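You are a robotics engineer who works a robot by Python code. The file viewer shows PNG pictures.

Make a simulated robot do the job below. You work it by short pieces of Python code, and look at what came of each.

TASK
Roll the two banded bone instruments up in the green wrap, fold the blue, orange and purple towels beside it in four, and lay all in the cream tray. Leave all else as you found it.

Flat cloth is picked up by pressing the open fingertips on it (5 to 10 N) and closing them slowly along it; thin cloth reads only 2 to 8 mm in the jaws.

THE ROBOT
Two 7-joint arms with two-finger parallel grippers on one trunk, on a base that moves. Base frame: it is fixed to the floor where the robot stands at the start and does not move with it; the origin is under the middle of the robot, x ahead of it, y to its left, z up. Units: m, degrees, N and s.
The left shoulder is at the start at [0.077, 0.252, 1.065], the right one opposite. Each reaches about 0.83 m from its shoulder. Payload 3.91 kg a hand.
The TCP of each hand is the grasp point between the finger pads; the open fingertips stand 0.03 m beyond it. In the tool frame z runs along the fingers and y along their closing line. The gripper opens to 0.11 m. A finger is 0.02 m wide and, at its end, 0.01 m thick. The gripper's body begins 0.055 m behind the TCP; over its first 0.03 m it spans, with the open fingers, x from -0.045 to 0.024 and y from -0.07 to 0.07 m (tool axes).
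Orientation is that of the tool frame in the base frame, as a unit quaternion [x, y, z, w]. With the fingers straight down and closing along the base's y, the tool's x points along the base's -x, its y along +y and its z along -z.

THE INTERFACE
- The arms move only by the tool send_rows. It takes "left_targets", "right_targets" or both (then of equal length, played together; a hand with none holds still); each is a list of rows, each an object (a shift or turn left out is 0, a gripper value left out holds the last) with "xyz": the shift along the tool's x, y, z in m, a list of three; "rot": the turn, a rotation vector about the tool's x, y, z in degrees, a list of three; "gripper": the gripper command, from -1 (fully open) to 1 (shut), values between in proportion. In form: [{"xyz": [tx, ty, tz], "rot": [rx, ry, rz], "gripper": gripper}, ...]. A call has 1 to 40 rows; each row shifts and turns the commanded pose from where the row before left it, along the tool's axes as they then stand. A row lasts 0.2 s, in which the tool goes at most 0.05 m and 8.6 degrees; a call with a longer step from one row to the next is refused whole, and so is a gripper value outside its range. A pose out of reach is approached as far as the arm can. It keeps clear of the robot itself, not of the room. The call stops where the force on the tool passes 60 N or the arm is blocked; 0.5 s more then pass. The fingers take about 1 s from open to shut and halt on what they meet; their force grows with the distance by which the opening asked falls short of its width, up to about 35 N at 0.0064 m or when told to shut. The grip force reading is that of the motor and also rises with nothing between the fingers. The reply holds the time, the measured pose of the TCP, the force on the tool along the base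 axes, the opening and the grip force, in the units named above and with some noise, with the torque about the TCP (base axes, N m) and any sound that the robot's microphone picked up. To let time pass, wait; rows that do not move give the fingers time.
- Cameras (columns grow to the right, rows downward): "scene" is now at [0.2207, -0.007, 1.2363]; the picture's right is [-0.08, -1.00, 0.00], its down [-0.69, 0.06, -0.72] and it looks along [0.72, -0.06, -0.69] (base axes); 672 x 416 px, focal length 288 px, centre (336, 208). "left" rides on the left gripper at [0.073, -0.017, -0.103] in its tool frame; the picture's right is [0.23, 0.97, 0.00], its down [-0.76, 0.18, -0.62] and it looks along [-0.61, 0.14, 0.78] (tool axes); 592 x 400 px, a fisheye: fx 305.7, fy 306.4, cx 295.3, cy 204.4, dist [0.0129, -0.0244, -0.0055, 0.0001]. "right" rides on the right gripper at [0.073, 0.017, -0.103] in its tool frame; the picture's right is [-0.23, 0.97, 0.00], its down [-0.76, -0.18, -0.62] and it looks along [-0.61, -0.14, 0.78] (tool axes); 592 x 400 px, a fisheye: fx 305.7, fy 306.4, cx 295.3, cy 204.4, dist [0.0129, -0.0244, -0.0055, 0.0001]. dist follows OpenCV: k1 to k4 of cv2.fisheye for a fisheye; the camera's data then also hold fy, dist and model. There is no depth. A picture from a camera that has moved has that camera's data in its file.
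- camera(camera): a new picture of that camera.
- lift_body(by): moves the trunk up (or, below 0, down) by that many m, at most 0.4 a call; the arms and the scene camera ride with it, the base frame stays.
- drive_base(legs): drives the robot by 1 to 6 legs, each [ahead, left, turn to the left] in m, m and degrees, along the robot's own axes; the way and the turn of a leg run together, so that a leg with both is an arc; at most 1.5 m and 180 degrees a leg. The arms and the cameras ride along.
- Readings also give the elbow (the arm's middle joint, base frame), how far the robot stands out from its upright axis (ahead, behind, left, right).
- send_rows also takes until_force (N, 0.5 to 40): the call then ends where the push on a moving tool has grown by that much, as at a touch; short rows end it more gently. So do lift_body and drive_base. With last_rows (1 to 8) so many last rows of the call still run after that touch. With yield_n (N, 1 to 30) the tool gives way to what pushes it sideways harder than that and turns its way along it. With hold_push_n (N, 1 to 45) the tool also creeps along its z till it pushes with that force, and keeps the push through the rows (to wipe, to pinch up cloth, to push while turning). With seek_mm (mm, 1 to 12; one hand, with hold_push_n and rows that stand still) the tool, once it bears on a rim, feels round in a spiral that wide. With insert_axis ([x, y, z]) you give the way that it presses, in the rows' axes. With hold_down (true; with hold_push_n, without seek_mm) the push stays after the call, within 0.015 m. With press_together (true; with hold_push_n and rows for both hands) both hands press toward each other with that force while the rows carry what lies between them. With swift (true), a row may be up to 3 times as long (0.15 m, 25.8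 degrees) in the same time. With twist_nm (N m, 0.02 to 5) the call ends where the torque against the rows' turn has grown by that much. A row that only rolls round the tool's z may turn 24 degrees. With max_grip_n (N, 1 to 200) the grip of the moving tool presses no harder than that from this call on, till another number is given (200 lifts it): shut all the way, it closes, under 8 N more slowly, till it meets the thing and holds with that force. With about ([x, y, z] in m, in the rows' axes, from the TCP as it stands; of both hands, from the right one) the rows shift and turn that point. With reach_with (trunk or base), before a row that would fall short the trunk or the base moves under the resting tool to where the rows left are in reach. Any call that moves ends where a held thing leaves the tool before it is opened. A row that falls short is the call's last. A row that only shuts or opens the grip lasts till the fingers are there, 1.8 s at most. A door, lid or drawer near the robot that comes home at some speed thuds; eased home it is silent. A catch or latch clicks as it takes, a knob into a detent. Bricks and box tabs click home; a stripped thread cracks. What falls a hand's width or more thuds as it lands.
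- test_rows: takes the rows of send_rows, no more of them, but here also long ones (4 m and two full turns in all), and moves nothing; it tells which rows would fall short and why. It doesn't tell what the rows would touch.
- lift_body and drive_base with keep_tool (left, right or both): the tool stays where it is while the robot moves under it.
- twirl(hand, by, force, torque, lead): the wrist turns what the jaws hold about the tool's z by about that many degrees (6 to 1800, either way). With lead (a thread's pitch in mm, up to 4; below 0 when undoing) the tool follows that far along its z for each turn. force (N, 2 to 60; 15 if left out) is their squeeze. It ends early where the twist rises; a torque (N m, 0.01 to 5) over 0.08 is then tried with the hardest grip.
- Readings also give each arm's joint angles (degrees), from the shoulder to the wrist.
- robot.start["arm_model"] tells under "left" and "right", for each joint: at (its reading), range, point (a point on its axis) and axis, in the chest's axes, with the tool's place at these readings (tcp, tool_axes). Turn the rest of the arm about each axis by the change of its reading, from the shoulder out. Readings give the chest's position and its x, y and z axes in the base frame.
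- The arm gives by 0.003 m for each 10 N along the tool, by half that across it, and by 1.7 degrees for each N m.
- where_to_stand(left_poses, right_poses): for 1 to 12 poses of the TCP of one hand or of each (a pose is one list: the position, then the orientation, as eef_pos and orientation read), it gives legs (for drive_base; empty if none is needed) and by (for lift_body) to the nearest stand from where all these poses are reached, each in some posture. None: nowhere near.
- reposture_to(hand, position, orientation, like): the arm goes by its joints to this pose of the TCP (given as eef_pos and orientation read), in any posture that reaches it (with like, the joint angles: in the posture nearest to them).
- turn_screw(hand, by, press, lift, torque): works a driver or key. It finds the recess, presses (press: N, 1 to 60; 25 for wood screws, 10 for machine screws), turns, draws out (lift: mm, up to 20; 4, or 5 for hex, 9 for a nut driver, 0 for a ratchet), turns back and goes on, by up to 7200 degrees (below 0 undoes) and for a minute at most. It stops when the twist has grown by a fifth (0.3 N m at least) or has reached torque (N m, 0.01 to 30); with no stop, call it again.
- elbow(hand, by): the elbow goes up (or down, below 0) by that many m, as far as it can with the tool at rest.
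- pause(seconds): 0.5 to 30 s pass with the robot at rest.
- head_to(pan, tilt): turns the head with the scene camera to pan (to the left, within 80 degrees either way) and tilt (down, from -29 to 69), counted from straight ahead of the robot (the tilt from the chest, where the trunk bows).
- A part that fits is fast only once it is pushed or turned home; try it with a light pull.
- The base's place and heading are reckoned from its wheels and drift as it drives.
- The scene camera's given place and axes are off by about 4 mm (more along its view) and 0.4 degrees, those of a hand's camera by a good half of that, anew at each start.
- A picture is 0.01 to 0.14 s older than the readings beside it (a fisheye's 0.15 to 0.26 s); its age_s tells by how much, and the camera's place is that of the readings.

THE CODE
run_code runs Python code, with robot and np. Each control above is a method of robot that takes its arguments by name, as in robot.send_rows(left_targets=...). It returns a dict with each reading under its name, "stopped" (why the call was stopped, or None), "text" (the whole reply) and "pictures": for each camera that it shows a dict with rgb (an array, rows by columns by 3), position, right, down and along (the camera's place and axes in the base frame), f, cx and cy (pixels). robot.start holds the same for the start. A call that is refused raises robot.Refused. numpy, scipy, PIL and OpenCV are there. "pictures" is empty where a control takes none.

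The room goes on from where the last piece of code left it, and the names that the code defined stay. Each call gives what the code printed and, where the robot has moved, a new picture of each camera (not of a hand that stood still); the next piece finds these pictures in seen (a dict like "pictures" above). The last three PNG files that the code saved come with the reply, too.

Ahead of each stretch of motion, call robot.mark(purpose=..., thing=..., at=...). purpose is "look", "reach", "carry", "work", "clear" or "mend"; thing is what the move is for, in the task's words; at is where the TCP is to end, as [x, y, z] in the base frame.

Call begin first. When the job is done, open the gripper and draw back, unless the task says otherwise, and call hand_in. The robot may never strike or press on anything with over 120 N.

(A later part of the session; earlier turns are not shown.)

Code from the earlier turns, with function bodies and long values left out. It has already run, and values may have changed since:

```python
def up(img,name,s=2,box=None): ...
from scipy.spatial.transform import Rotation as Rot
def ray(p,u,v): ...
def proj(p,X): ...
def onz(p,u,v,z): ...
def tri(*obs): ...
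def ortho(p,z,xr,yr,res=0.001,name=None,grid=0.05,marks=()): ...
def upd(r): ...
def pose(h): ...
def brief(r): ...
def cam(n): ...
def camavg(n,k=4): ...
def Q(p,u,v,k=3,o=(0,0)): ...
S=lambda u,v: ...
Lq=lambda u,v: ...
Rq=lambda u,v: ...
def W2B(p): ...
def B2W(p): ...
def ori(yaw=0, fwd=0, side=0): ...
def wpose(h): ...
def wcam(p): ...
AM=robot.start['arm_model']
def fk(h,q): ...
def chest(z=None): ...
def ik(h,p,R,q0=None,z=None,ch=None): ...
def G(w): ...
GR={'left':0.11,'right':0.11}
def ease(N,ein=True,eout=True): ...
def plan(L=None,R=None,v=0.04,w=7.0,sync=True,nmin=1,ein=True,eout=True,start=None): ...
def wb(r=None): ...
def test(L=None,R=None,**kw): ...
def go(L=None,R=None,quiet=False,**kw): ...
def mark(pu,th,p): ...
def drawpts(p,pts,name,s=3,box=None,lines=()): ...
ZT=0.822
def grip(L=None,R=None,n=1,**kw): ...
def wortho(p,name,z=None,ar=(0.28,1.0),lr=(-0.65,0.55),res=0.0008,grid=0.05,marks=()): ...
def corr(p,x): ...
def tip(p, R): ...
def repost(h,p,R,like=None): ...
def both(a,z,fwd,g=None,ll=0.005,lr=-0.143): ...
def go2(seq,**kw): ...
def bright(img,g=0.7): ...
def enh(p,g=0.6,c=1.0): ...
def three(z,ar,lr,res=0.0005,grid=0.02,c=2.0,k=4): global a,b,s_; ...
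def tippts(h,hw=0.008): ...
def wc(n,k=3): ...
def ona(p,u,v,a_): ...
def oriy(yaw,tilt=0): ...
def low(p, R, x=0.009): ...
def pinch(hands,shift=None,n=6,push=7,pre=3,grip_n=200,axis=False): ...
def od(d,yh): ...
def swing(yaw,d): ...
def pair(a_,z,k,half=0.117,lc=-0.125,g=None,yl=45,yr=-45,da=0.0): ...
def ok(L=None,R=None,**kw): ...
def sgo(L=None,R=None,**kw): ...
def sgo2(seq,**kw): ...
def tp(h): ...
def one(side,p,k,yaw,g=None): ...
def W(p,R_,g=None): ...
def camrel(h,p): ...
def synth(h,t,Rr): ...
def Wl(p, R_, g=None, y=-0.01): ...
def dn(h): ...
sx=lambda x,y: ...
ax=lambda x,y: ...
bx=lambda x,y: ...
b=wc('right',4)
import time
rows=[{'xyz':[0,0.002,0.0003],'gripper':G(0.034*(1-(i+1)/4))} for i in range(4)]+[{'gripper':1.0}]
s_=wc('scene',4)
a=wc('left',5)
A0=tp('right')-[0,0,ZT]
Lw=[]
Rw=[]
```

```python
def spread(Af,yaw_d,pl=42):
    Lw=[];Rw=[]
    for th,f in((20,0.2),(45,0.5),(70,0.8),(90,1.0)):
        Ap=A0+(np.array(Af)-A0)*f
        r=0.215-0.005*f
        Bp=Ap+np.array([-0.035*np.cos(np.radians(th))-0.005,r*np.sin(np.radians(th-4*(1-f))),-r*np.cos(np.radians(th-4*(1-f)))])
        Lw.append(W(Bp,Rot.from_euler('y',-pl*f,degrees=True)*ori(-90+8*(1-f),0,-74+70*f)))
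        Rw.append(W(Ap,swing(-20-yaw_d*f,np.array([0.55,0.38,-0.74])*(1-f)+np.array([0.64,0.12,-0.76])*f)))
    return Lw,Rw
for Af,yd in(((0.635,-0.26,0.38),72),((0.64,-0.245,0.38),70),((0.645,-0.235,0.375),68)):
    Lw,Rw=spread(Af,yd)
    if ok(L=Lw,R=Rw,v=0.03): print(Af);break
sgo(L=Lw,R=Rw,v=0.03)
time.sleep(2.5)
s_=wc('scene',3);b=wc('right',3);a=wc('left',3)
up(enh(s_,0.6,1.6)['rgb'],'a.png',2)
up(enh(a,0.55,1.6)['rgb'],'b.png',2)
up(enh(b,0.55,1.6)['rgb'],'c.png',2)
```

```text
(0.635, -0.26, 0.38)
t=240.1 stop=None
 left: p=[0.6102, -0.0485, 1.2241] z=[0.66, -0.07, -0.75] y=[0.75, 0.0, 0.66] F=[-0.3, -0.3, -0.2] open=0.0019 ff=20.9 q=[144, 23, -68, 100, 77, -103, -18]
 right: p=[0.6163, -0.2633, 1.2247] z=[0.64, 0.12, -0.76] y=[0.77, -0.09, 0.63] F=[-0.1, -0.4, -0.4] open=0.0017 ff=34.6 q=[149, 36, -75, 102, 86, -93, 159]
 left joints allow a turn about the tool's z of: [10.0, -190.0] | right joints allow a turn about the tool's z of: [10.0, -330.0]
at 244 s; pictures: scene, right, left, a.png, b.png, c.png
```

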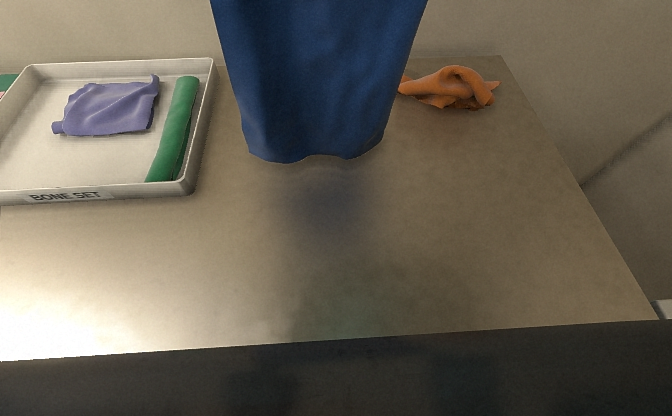

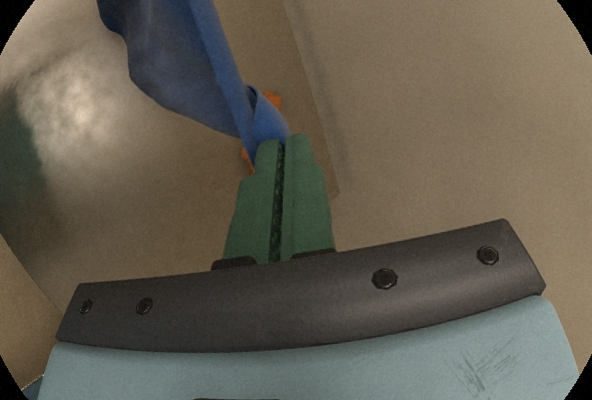

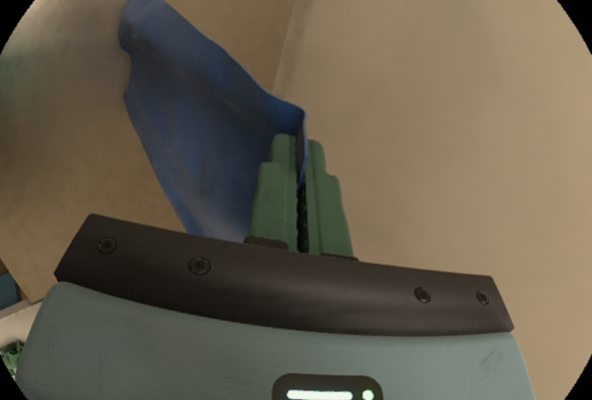

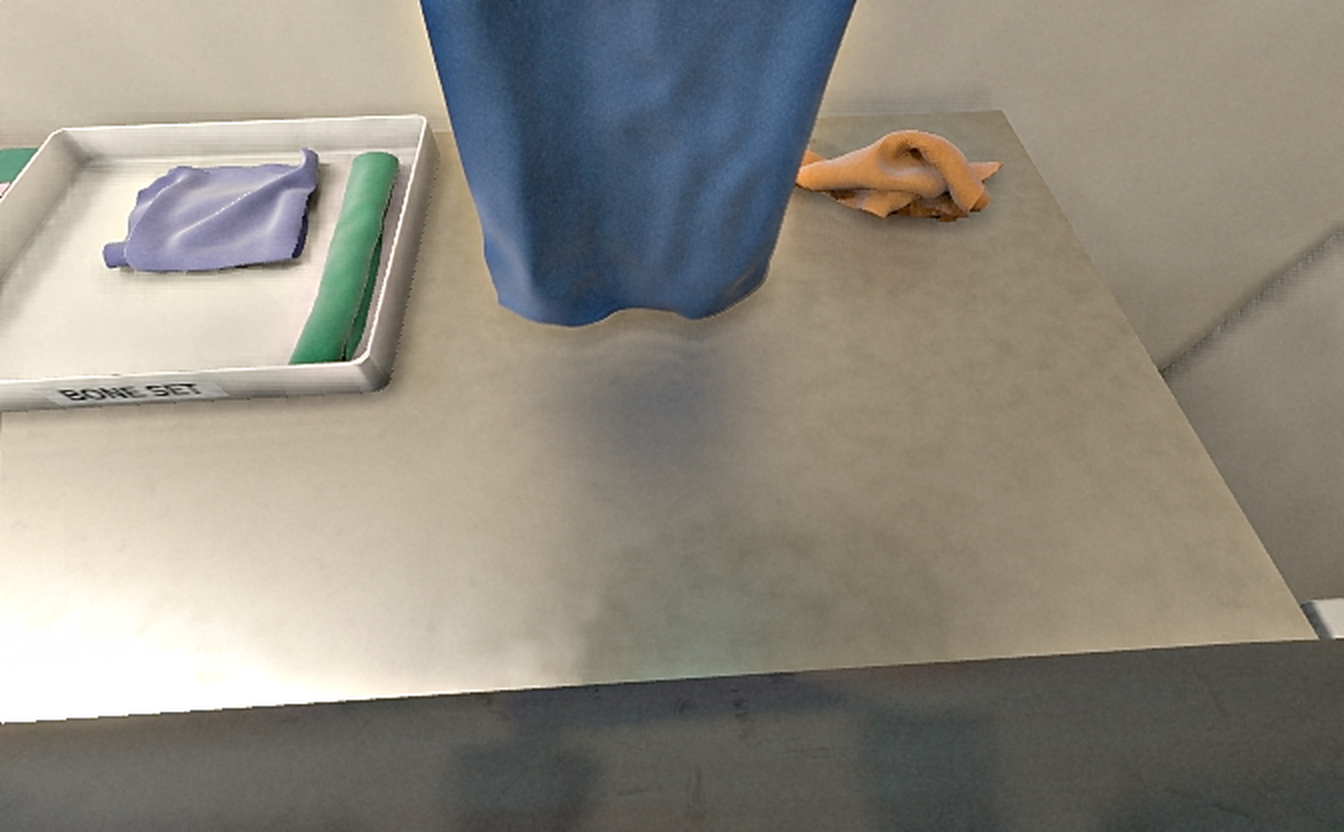

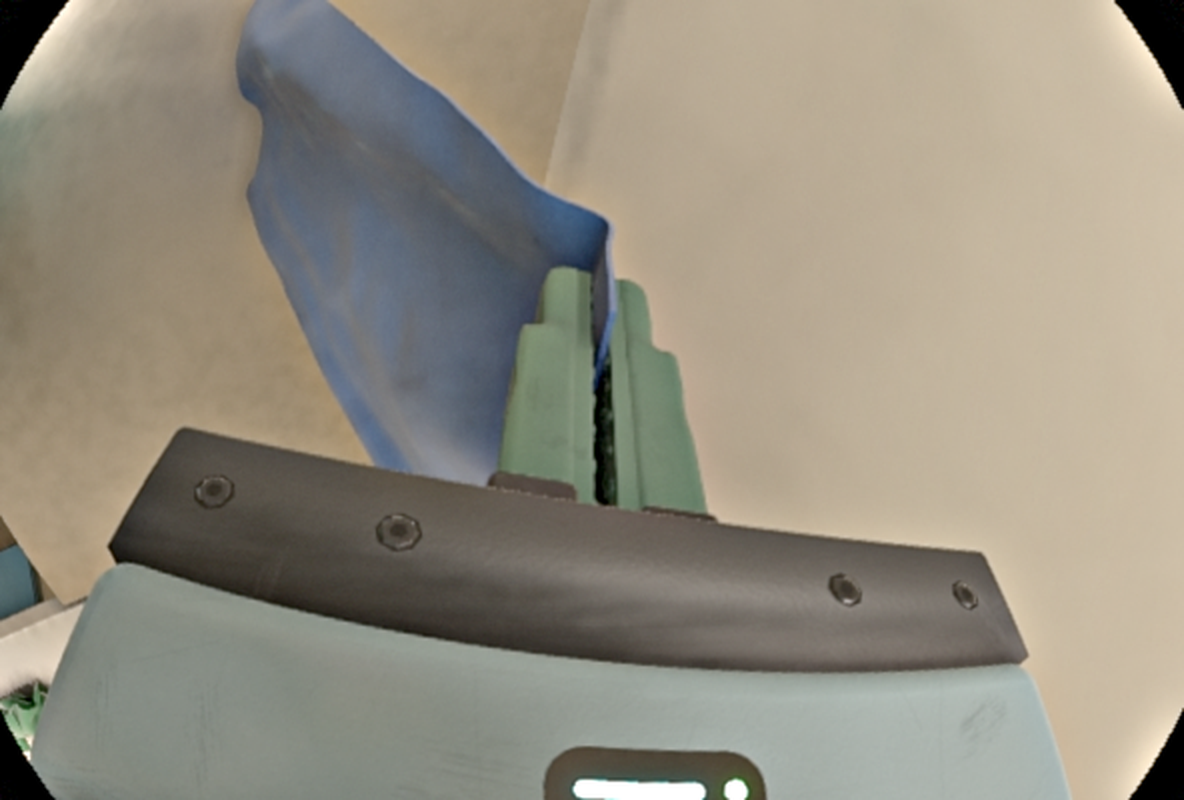

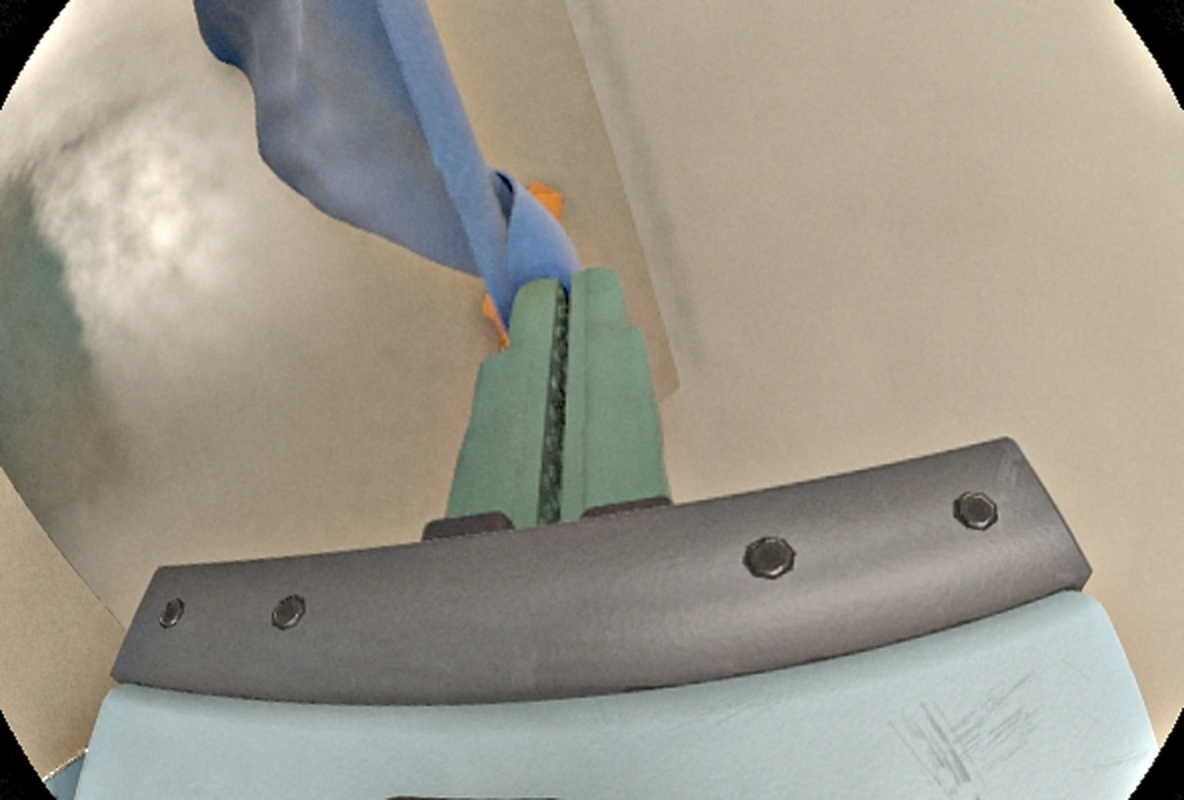

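```python
s_=wc('scene',5);a=wc('left',4);b=wc('right',4)
up(enh(s_,0.5,2.0)['rgb'],'a.png',5.5,(200,0,440,190))
print('lobe R',tri((s_,347,159),(a,124,97)),tri((s_,347,159),(b,131,78)))
print('notch',tri((s_,315,154),(a,131,62)),tri((s_,315,154),(b,123,37)))
def hp(a_,h_,f_,lc=-0.10,half=0.107,yr=-86,g=None,sl=-4,sr=7):
    RL=ori(-90,f_,sl);RR=ori(yr,f_,sr)
    return W((a_-0.003,lc+half,h_),RL,g),W((a_+0.003,lc-half,h_),RR,g)
seq=[hp(0.625,0.378,42,-0.12,yr=-88),hp(0.64,0.362,42,-0.105),hp(0.70,0.31,40),hp(0.775,0.235,38),hp(0.83,0.15,38)]
print(ok(L=[s[0] for s in seq],R=[s[1] for s in seq]))
```

```text
lobe R (array([ 0.6297, -0.1779,  0.8304]), [0.0032, 0.0032]) (array([ 0.6314, -0.1739,  0.8341]), [0.0066, 0.0066])
notch (array([ 0.6409, -0.1194,  0.8361]), [0.0029, 0.0029]) (array([ 0.6411, -0.1124,  0.8438]), [0.0101, 0.0101])
TEST: left hand would fall short: row 1 (row 1: the arm would meet the robot's body; short by 0.016 m and 1.0 degrees; another posture of the arm reaches the last pose; with reach_with the robot looks for a place from which the rows are in reach)
False
at 244 s; pictures: scene, a.png
```

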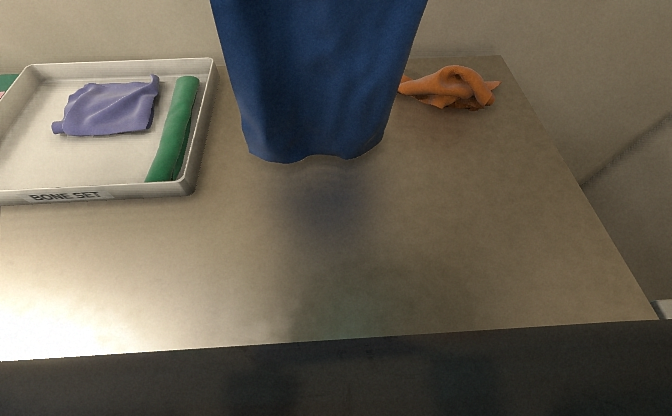

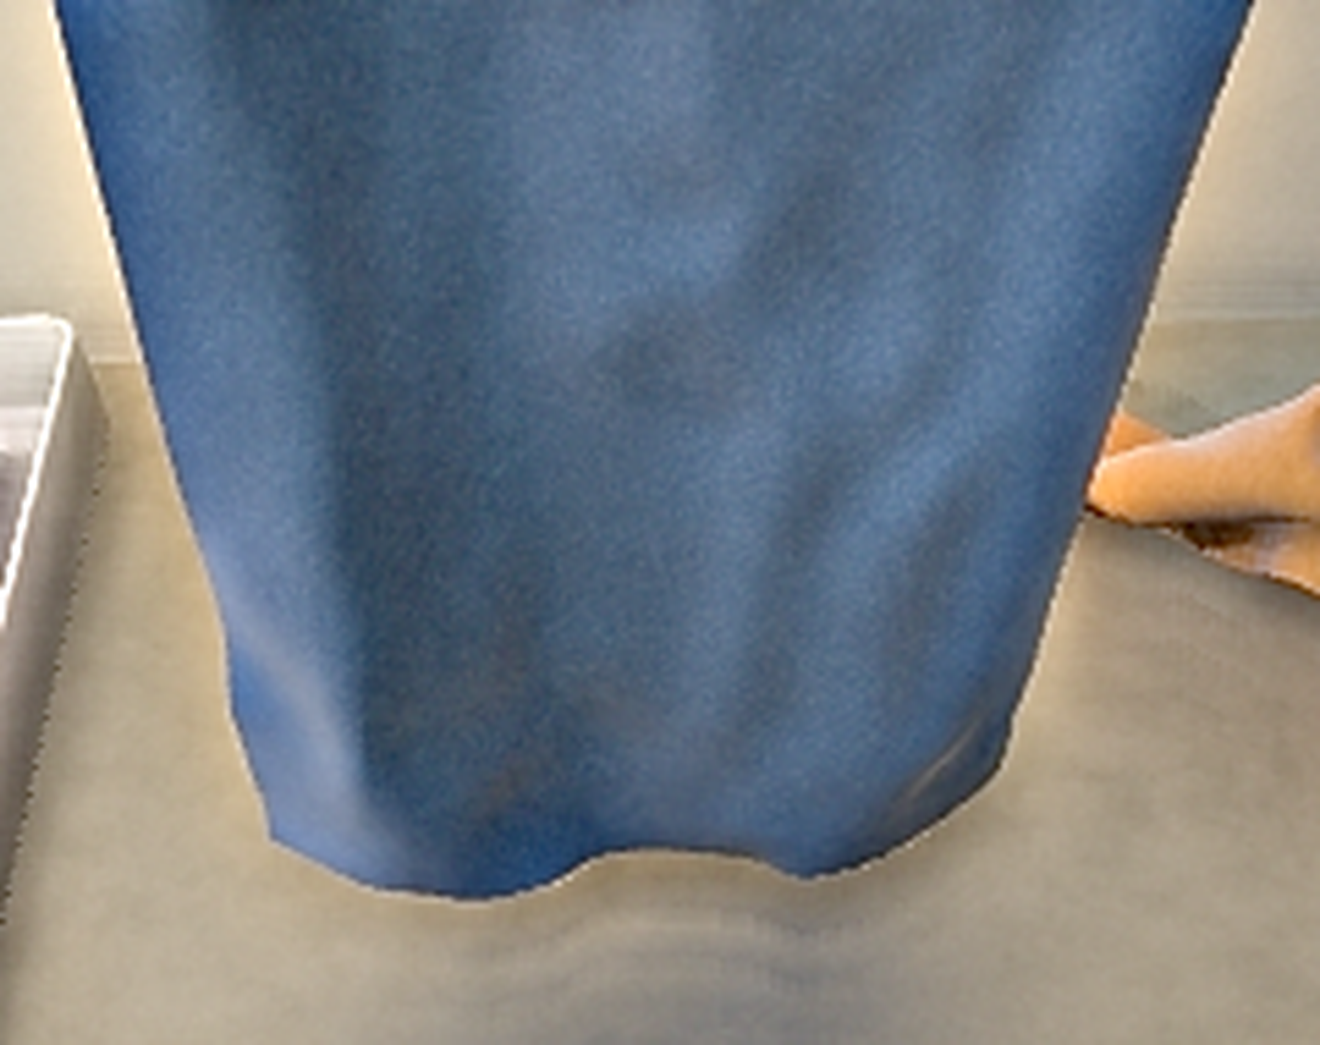

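```python
mark('work','blue towel',[0.81,-0.01,ZT+0.175])
seq=[hp(0.65,0.368,42,-0.135,yr=-89),hp(0.71,0.315,40,-0.12,yr=-87),hp(0.78,0.24,38,-0.115),hp(0.832,0.15,38,-0.115)]
sgo2(seq,v=0.035)
time.sleep(1)
s_=wc('scene',5);b=wc('right',3);a=wc('left',3)
wortho(enh(s_,0.6,2),'a.png',z=ZT+0.003,ar=(0.55,0.95),lr=(-0.35,0.12),res=0.0005,grid=0.02)
up(enh(a,0.55,1.6)['rgb'],'b.png',1.5)
up(enh(b,0.55,1.6)['rgb'],'c.png',1.5)
```

```text
t=246.7 stop=None
 left: p=[0.811, -0.006, 0.9961] z=[0.62, -0.05, -0.78] y=[0.78, 0.04, 0.62] F=[-0.1, -2.3, -0.2] open=0.0019 ff=21.0 q=[120, 21, -79, 73, 58, -74, -35]
 right: p=[0.8158, -0.2228, 0.9955] z=[0.62, 0.1, -0.78] y=[0.78, -0.0, 0.62] F=[-0.5, 1.5, -0.2] open=0.0017 ff=35.8 q=[125, 20, -89, 70, 67, -66, 143]
 left joints allow a turn about the tool's z of: [140.0, -250.0] | right joints allow a turn about the tool's z of: [30.0, -310.0]
at 247 s; pictures: scene, right, left, a.png, b.png, c.png
```

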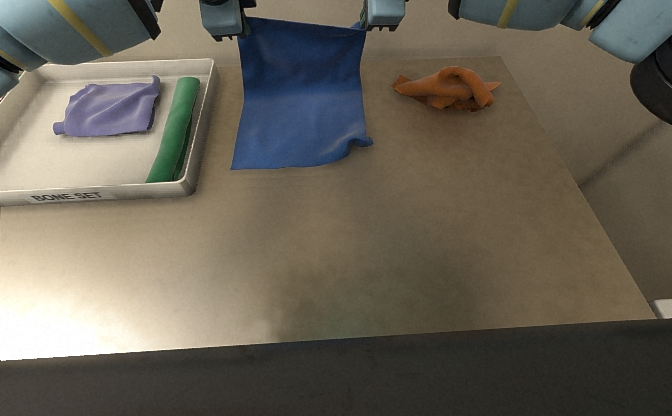

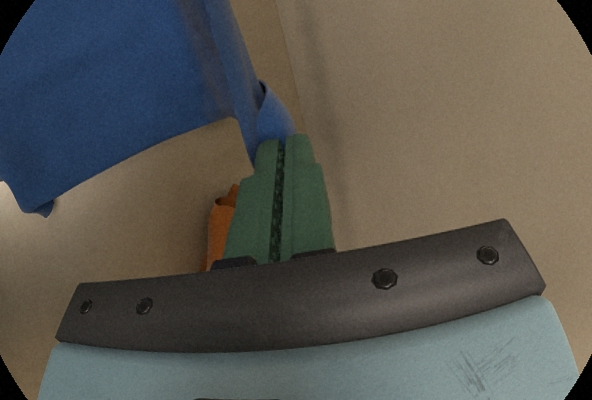

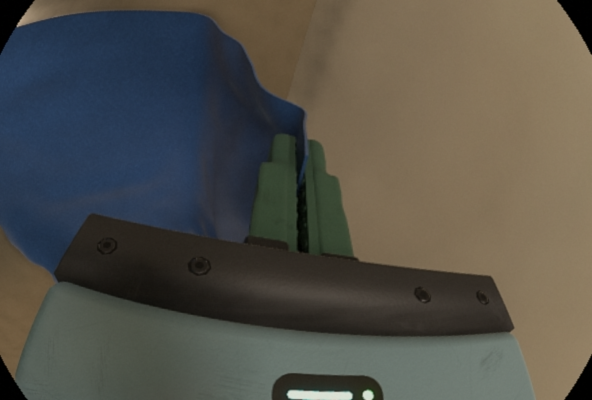

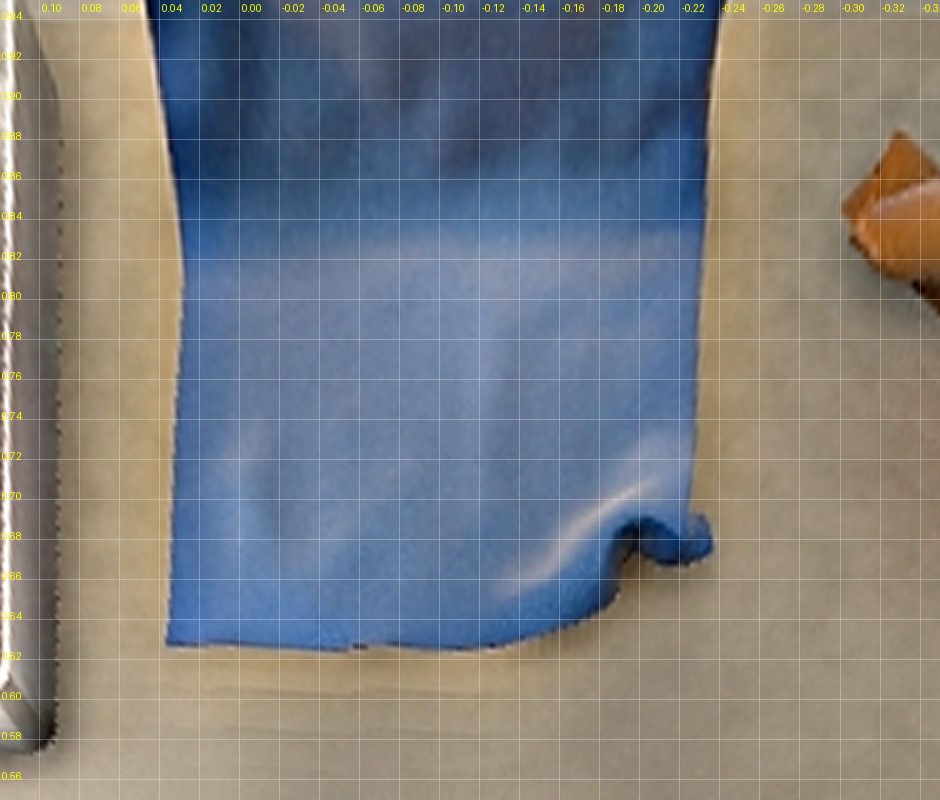

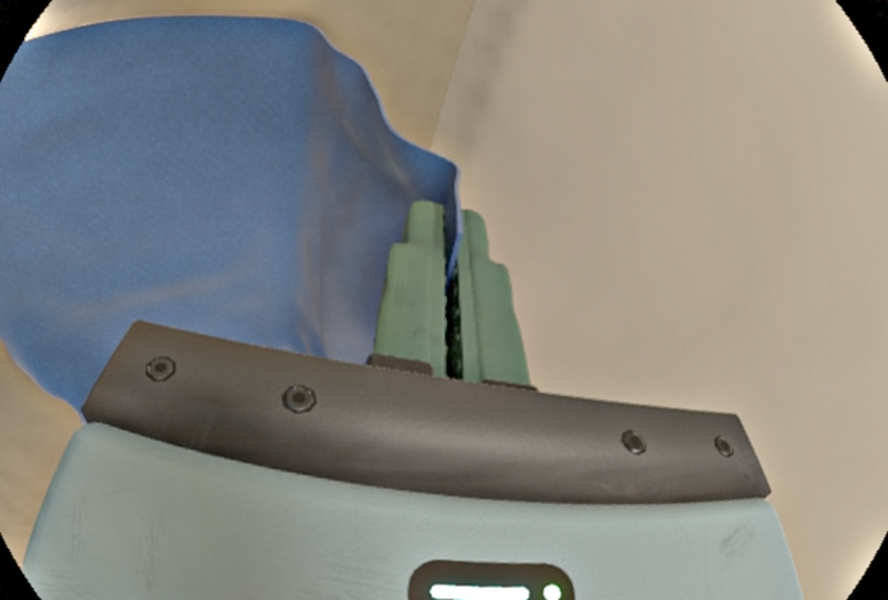

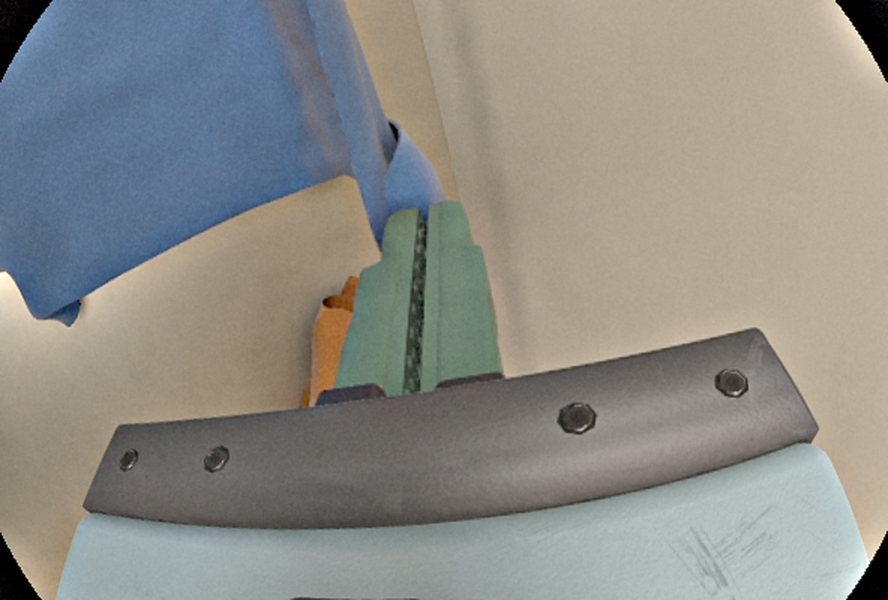

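```python
mark('work','blue towel',[0.635,0.016,ZT+0.045])
def hp2(a_,h_,f_,lc,half=0.105,yr=-86,g=None,da=0.0):
    RL=ori(-90,f_,-3);RR=ori(yr,f_,5)
    return W((a_+da,lc+half,h_),RL,g),W((a_-da+0.004,lc-half,h_),RR,g)
seq=[hp2(0.765,0.137,38,-0.105),hp2(0.70,0.092,38,-0.094,da=0.002),hp2(0.661,0.048,38,-0.089,da=0.004),hp2(0.651,0.024,38,-0.088,da=0.005)]
sgo2(seq,v=0.03)
time.sleep(0.5)
s_=wc('scene',5);b=wc('right',3);a=wc('left',3)
wortho(enh(s_,0.6,2),'a.png',z=ZT+0.003,ar=(0.55,0.95),lr=(-0.35,0.12),res=0.0005,grid=0.02)
up(enh(a,0.55,1.6)['rgb'],'b.png',2)
up(enh(b,0.55,1.6)['rgb'],'c.png',2)
```

```text
t=249.7 stop=None
 left: p=[0.6375, 0.0171, 0.8698] z=[0.62, -0.04, -0.79] y=[0.79, 0.04, 0.61] F=[-0.2, -0.5, 0.1] open=0.0019 ff=20.8 q=[108, 40, -88, 118, 41, -80, -6]
 right: p=[0.6316, -0.1979, 0.8706] z=[0.61, 0.07, -0.79] y=[0.79, 0.02, 0.61] F=[0.1, 0.1, -0.1] open=0.0017 ff=34.8 q=[100, 29, -79, 114, 37, -87, 168]
 left joints allow a turn about the tool's z of: [200.0, -250.0] | right joints allow a turn about the tool's z of: [70.0, -360.0]
at 250 s; pictures: scene, right, left, a.png, b.png, c.png
```

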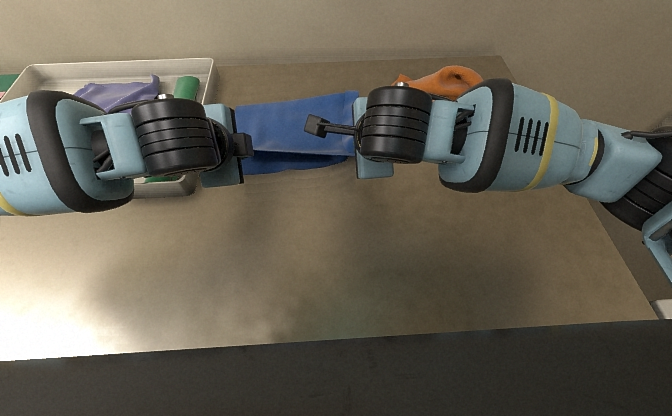

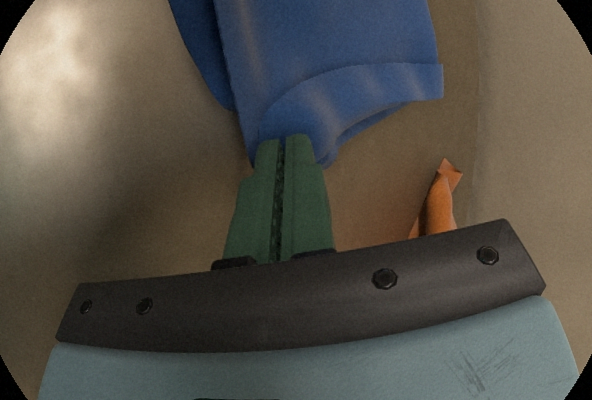

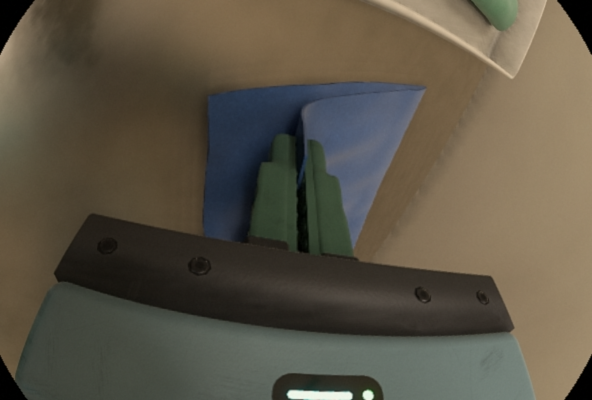

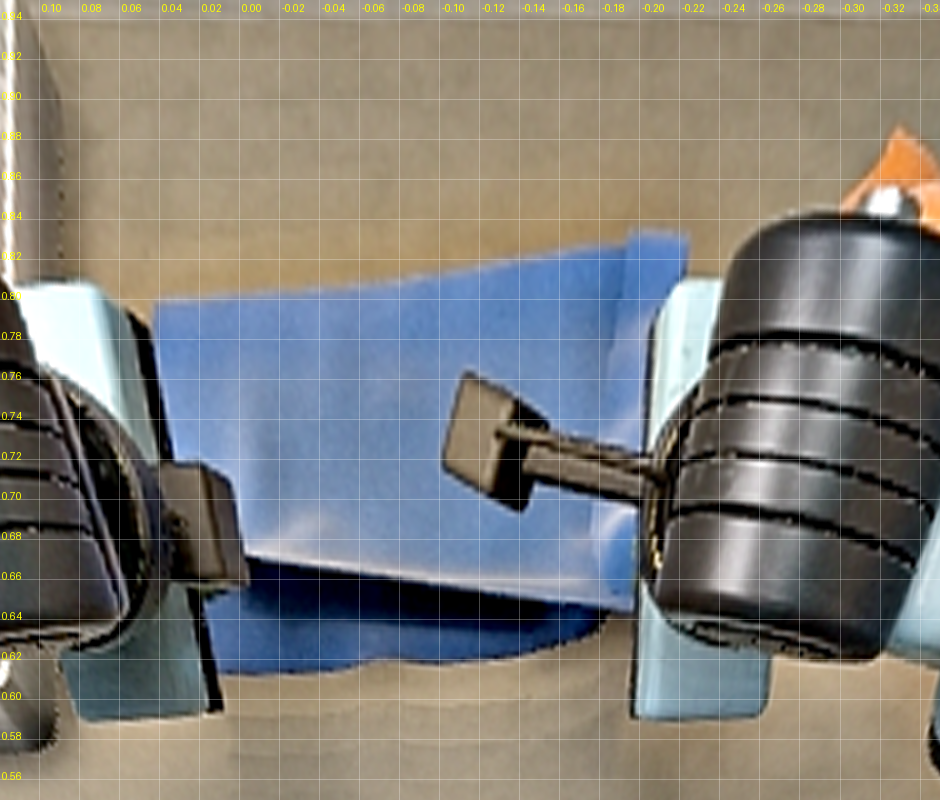

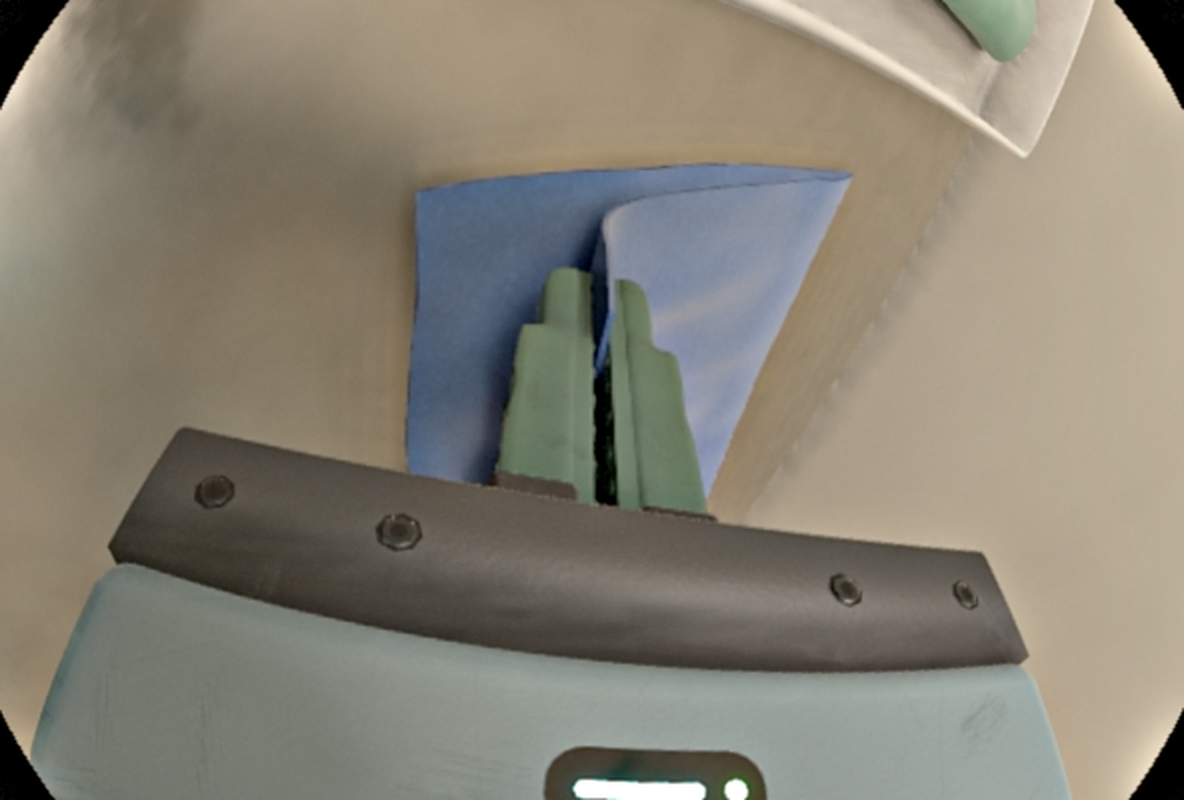

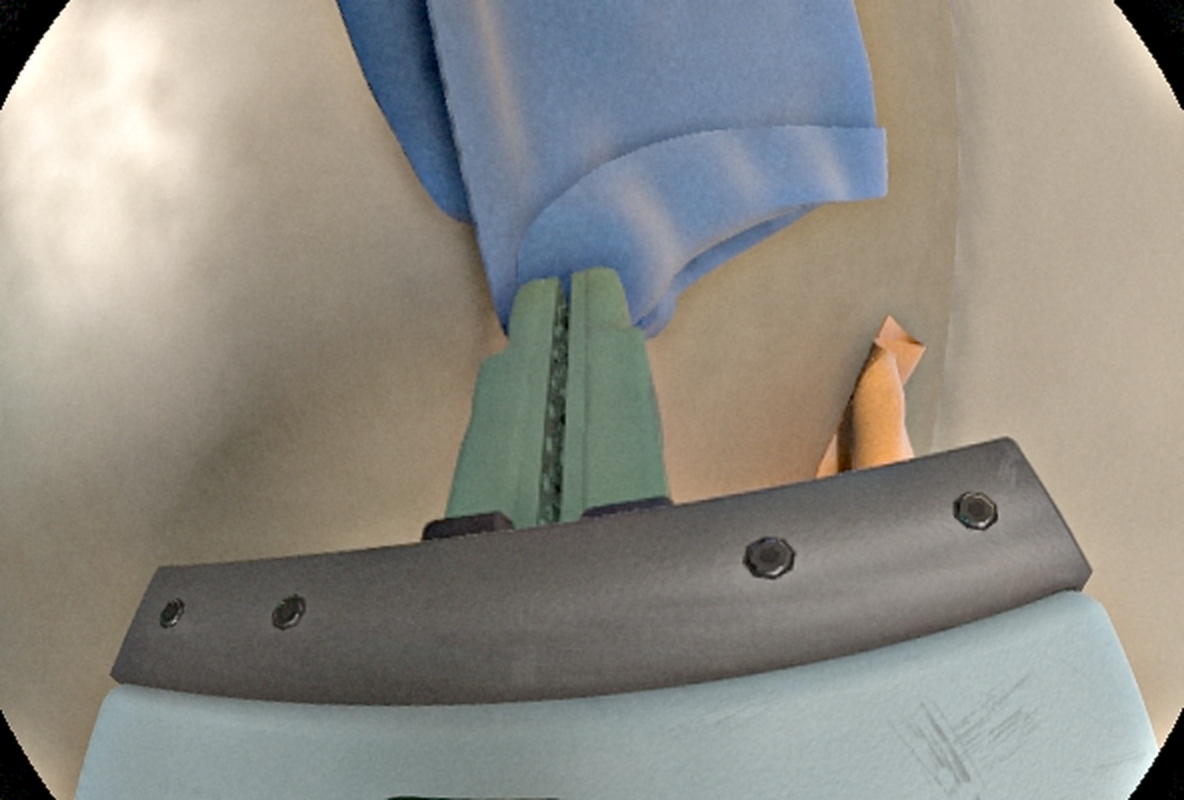

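```python
mark('mend','blue towel',[0.63,-0.05,ZT+0.40])
Lw=[W((0.675,0.005,0.10),ori(-90,36,0)),W((0.675,-0.015,0.23),ori(-90,34,4)),W((0.66,-0.035,0.375),ori(-90,34,8))]
Rw=[W((0.655,-0.185,0.05),ori(-80,38,10)),W((0.64,-0.165,0.10),ori(-65,38,20)),W((0.635,-0.12,0.19),ori(-45,38,32))]
for x,y in zip(Lw,Rw): print(np.linalg.norm(x[0]+x[1].apply([0,0,.03])-y[0]-y[1].apply([0,0,.03])).round(3))
sgo(L=Lw,R=Rw,v=0.035)
time.sleep(1.5)
s_=wc('scene',3);b=wc('right',3);a=wc('left',3)
up(enh(s_,0.6,1.6)['rgb'],'a.png',3,(150,0,550,280))
up(enh(a,0.55,1.6)['rgb'],'b.png',1.6)
up(enh(b,0.55,1.6)['rgb'],'c.png',1.6)
```

```text
0.197
0.202
0.205
t=252.8 stop=None
 left: p=[0.6431, -0.041, 1.2176] z=[0.55, 0.12, -0.83] y=[0.83, -0.09, 0.54] F=[-1.8, -3.7, -13.2] open=0.0022 ff=21.7 q=[150, 18, -79, 85, 82, -106, -29]
 right: p=[0.6167, -0.1315, 1.0389] z=[0.63, 0.43, -0.65] y=[0.55, 0.35, 0.76] F=[2.0, 2.8, 12.1] open=0.0014 ff=34.8 q=[109, 26, -63, 118, 52, -82, 140]
 left joints allow a turn about the tool's z of: [140.0, -200.0] | right joints allow a turn about the tool's z of: [80.0, -350.0]
at 256 s; pictures: scene, right, left, a.png, b.png, c.png
```

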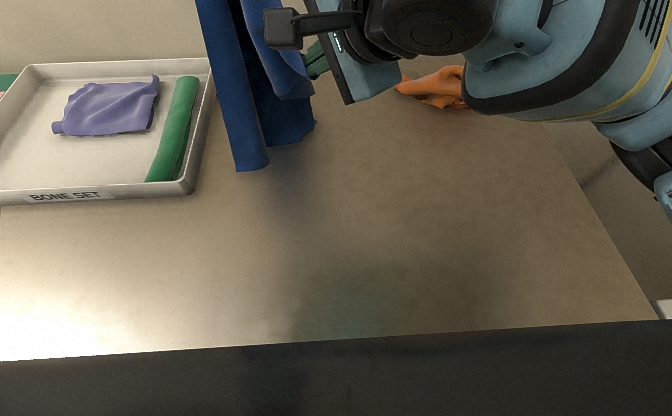

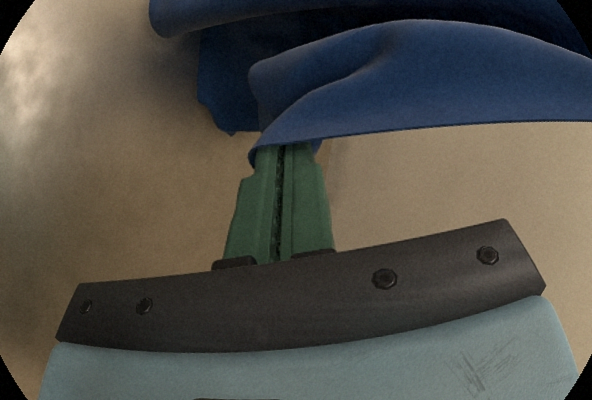

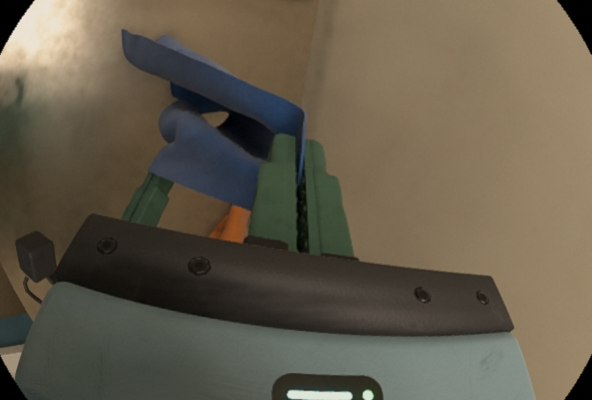

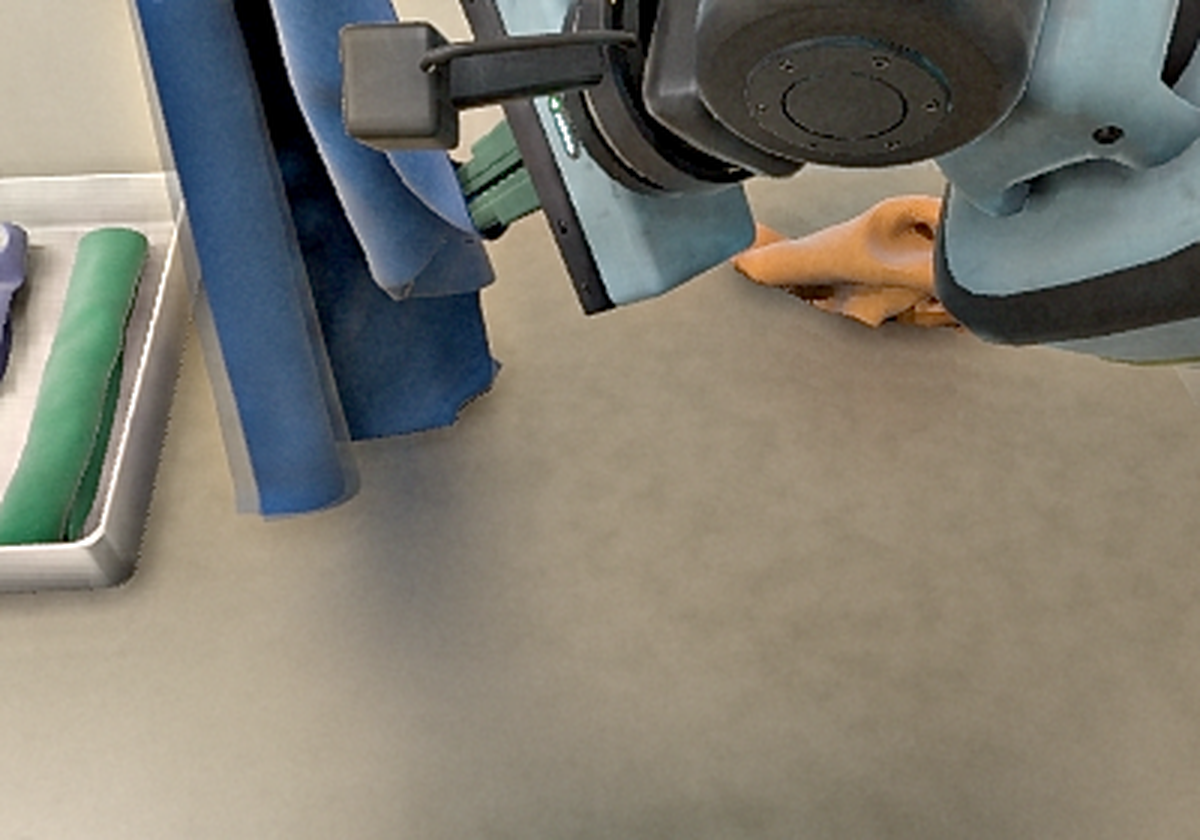

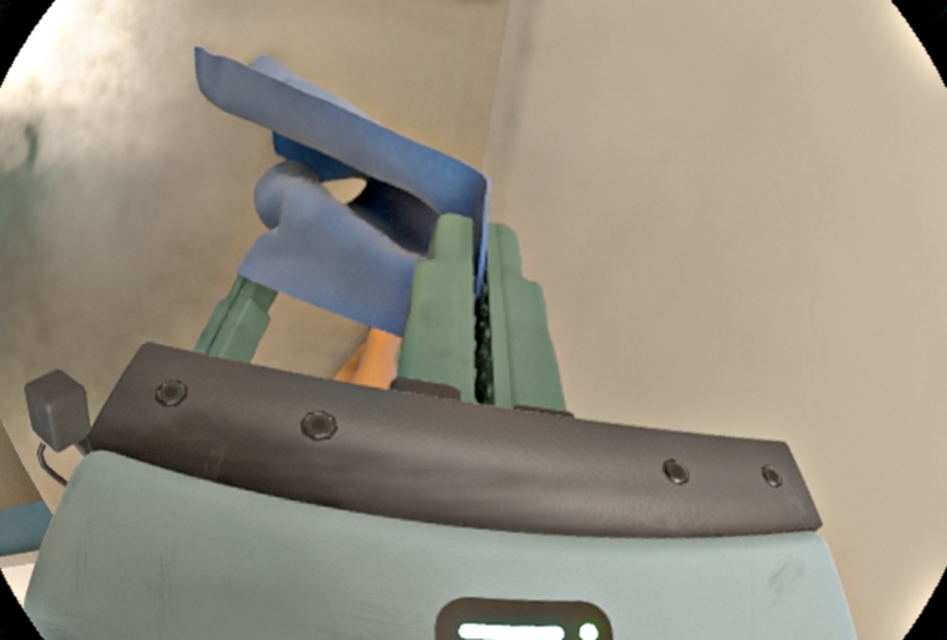

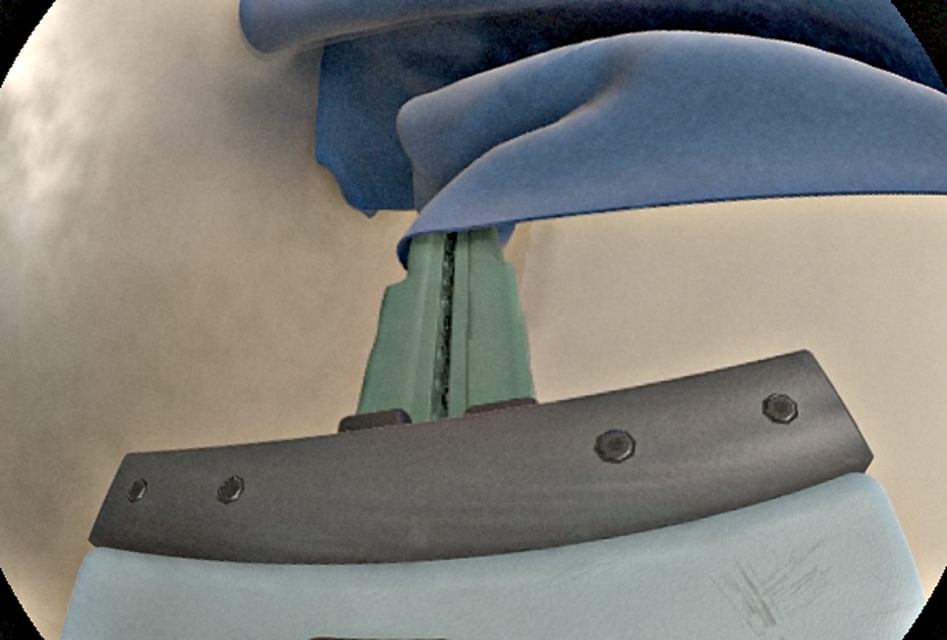

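```python
mark('mend','blue towel',[0.62,-0.25,ZT+0.18])
p0=tp('right')-[0,0,ZT];R0_=wpose('right')[1];z_=R0_.apply([0,0,1])
Rw=[W(p0+[0,0.003,0.012],R0_,0.006),W(p0+[0,0,0.012]-z_*0.015,R0_,0.012),W(p0+[0,-0.005,0.012]-z_*0.05,R0_,0.012),W((0.60,-0.20,0.215),ori(15,22,52),0.03),W((0.615,-0.22,0.175),Rot.from_euler('z',-8,degrees=True)*ori(90,0,72),0.04)]
if ok(R=Rw): 
    grip(R=0.005)
    go(R=Rw,v=0.03,w=8)
time.sleep(2.5)
s_=wc('scene',3);b=wc('right',3);a=wc('left',3)
up(enh(s_,0.55,1.8)['rgb'],'a.png',4,(150,0,450,220))
up(enh(a,0.55,1.6)['rgb'],'b.png',1.6)
up(enh(b,0.55,1.6)['rgb'],'c.png',2)
```

```text
t=258.1 stop=None
 left: p=[0.6439, -0.0395, 1.221] z=[0.55, 0.12, -0.82] y=[0.83, -0.08, 0.55] F=[-1.1, -1.2, -5.8] open=0.0022 ff=21.4 q=[150, 18, -79, 85, 82, -106, -29]
 right: p=[0.6172, -0.1315, 1.0468] z=[0.63, 0.44, -0.64] y=[0.54, 0.34, 0.77] F=[0.8, 0.6, 4.8] open=0.0048 ff=0.1 q=[109, 26, -62, 118, 52, -82, 140]
 right joints allow a turn about the tool's z of: [80.0, -340.0]
t=263.9 stop=None
 left: p=[0.6437, -0.0391, 1.2224] z=[0.55, 0.12, -0.82] y=[0.83, -0.08, 0.55] F=[-0.5, 0.4, -0.2] open=0.0019 ff=21.6 q=[150, 18, -79, 85, 82, -106, -29]
 right: p=[0.6086, -0.2503, 0.996] z=[0.13, 0.93, -0.35] y=[-0.99, 0.14, 0.02] F=[-0.1, 0.1, -1.5] open=0.0401 ff=0.0 q=[81, 47, -41, 106, 113, -58, -42]
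 right joints allow a turn about the tool's z of: [250.0, -130.0]
at 264 s; pictures: scene, right, left, a.png, b.png, c.png
```

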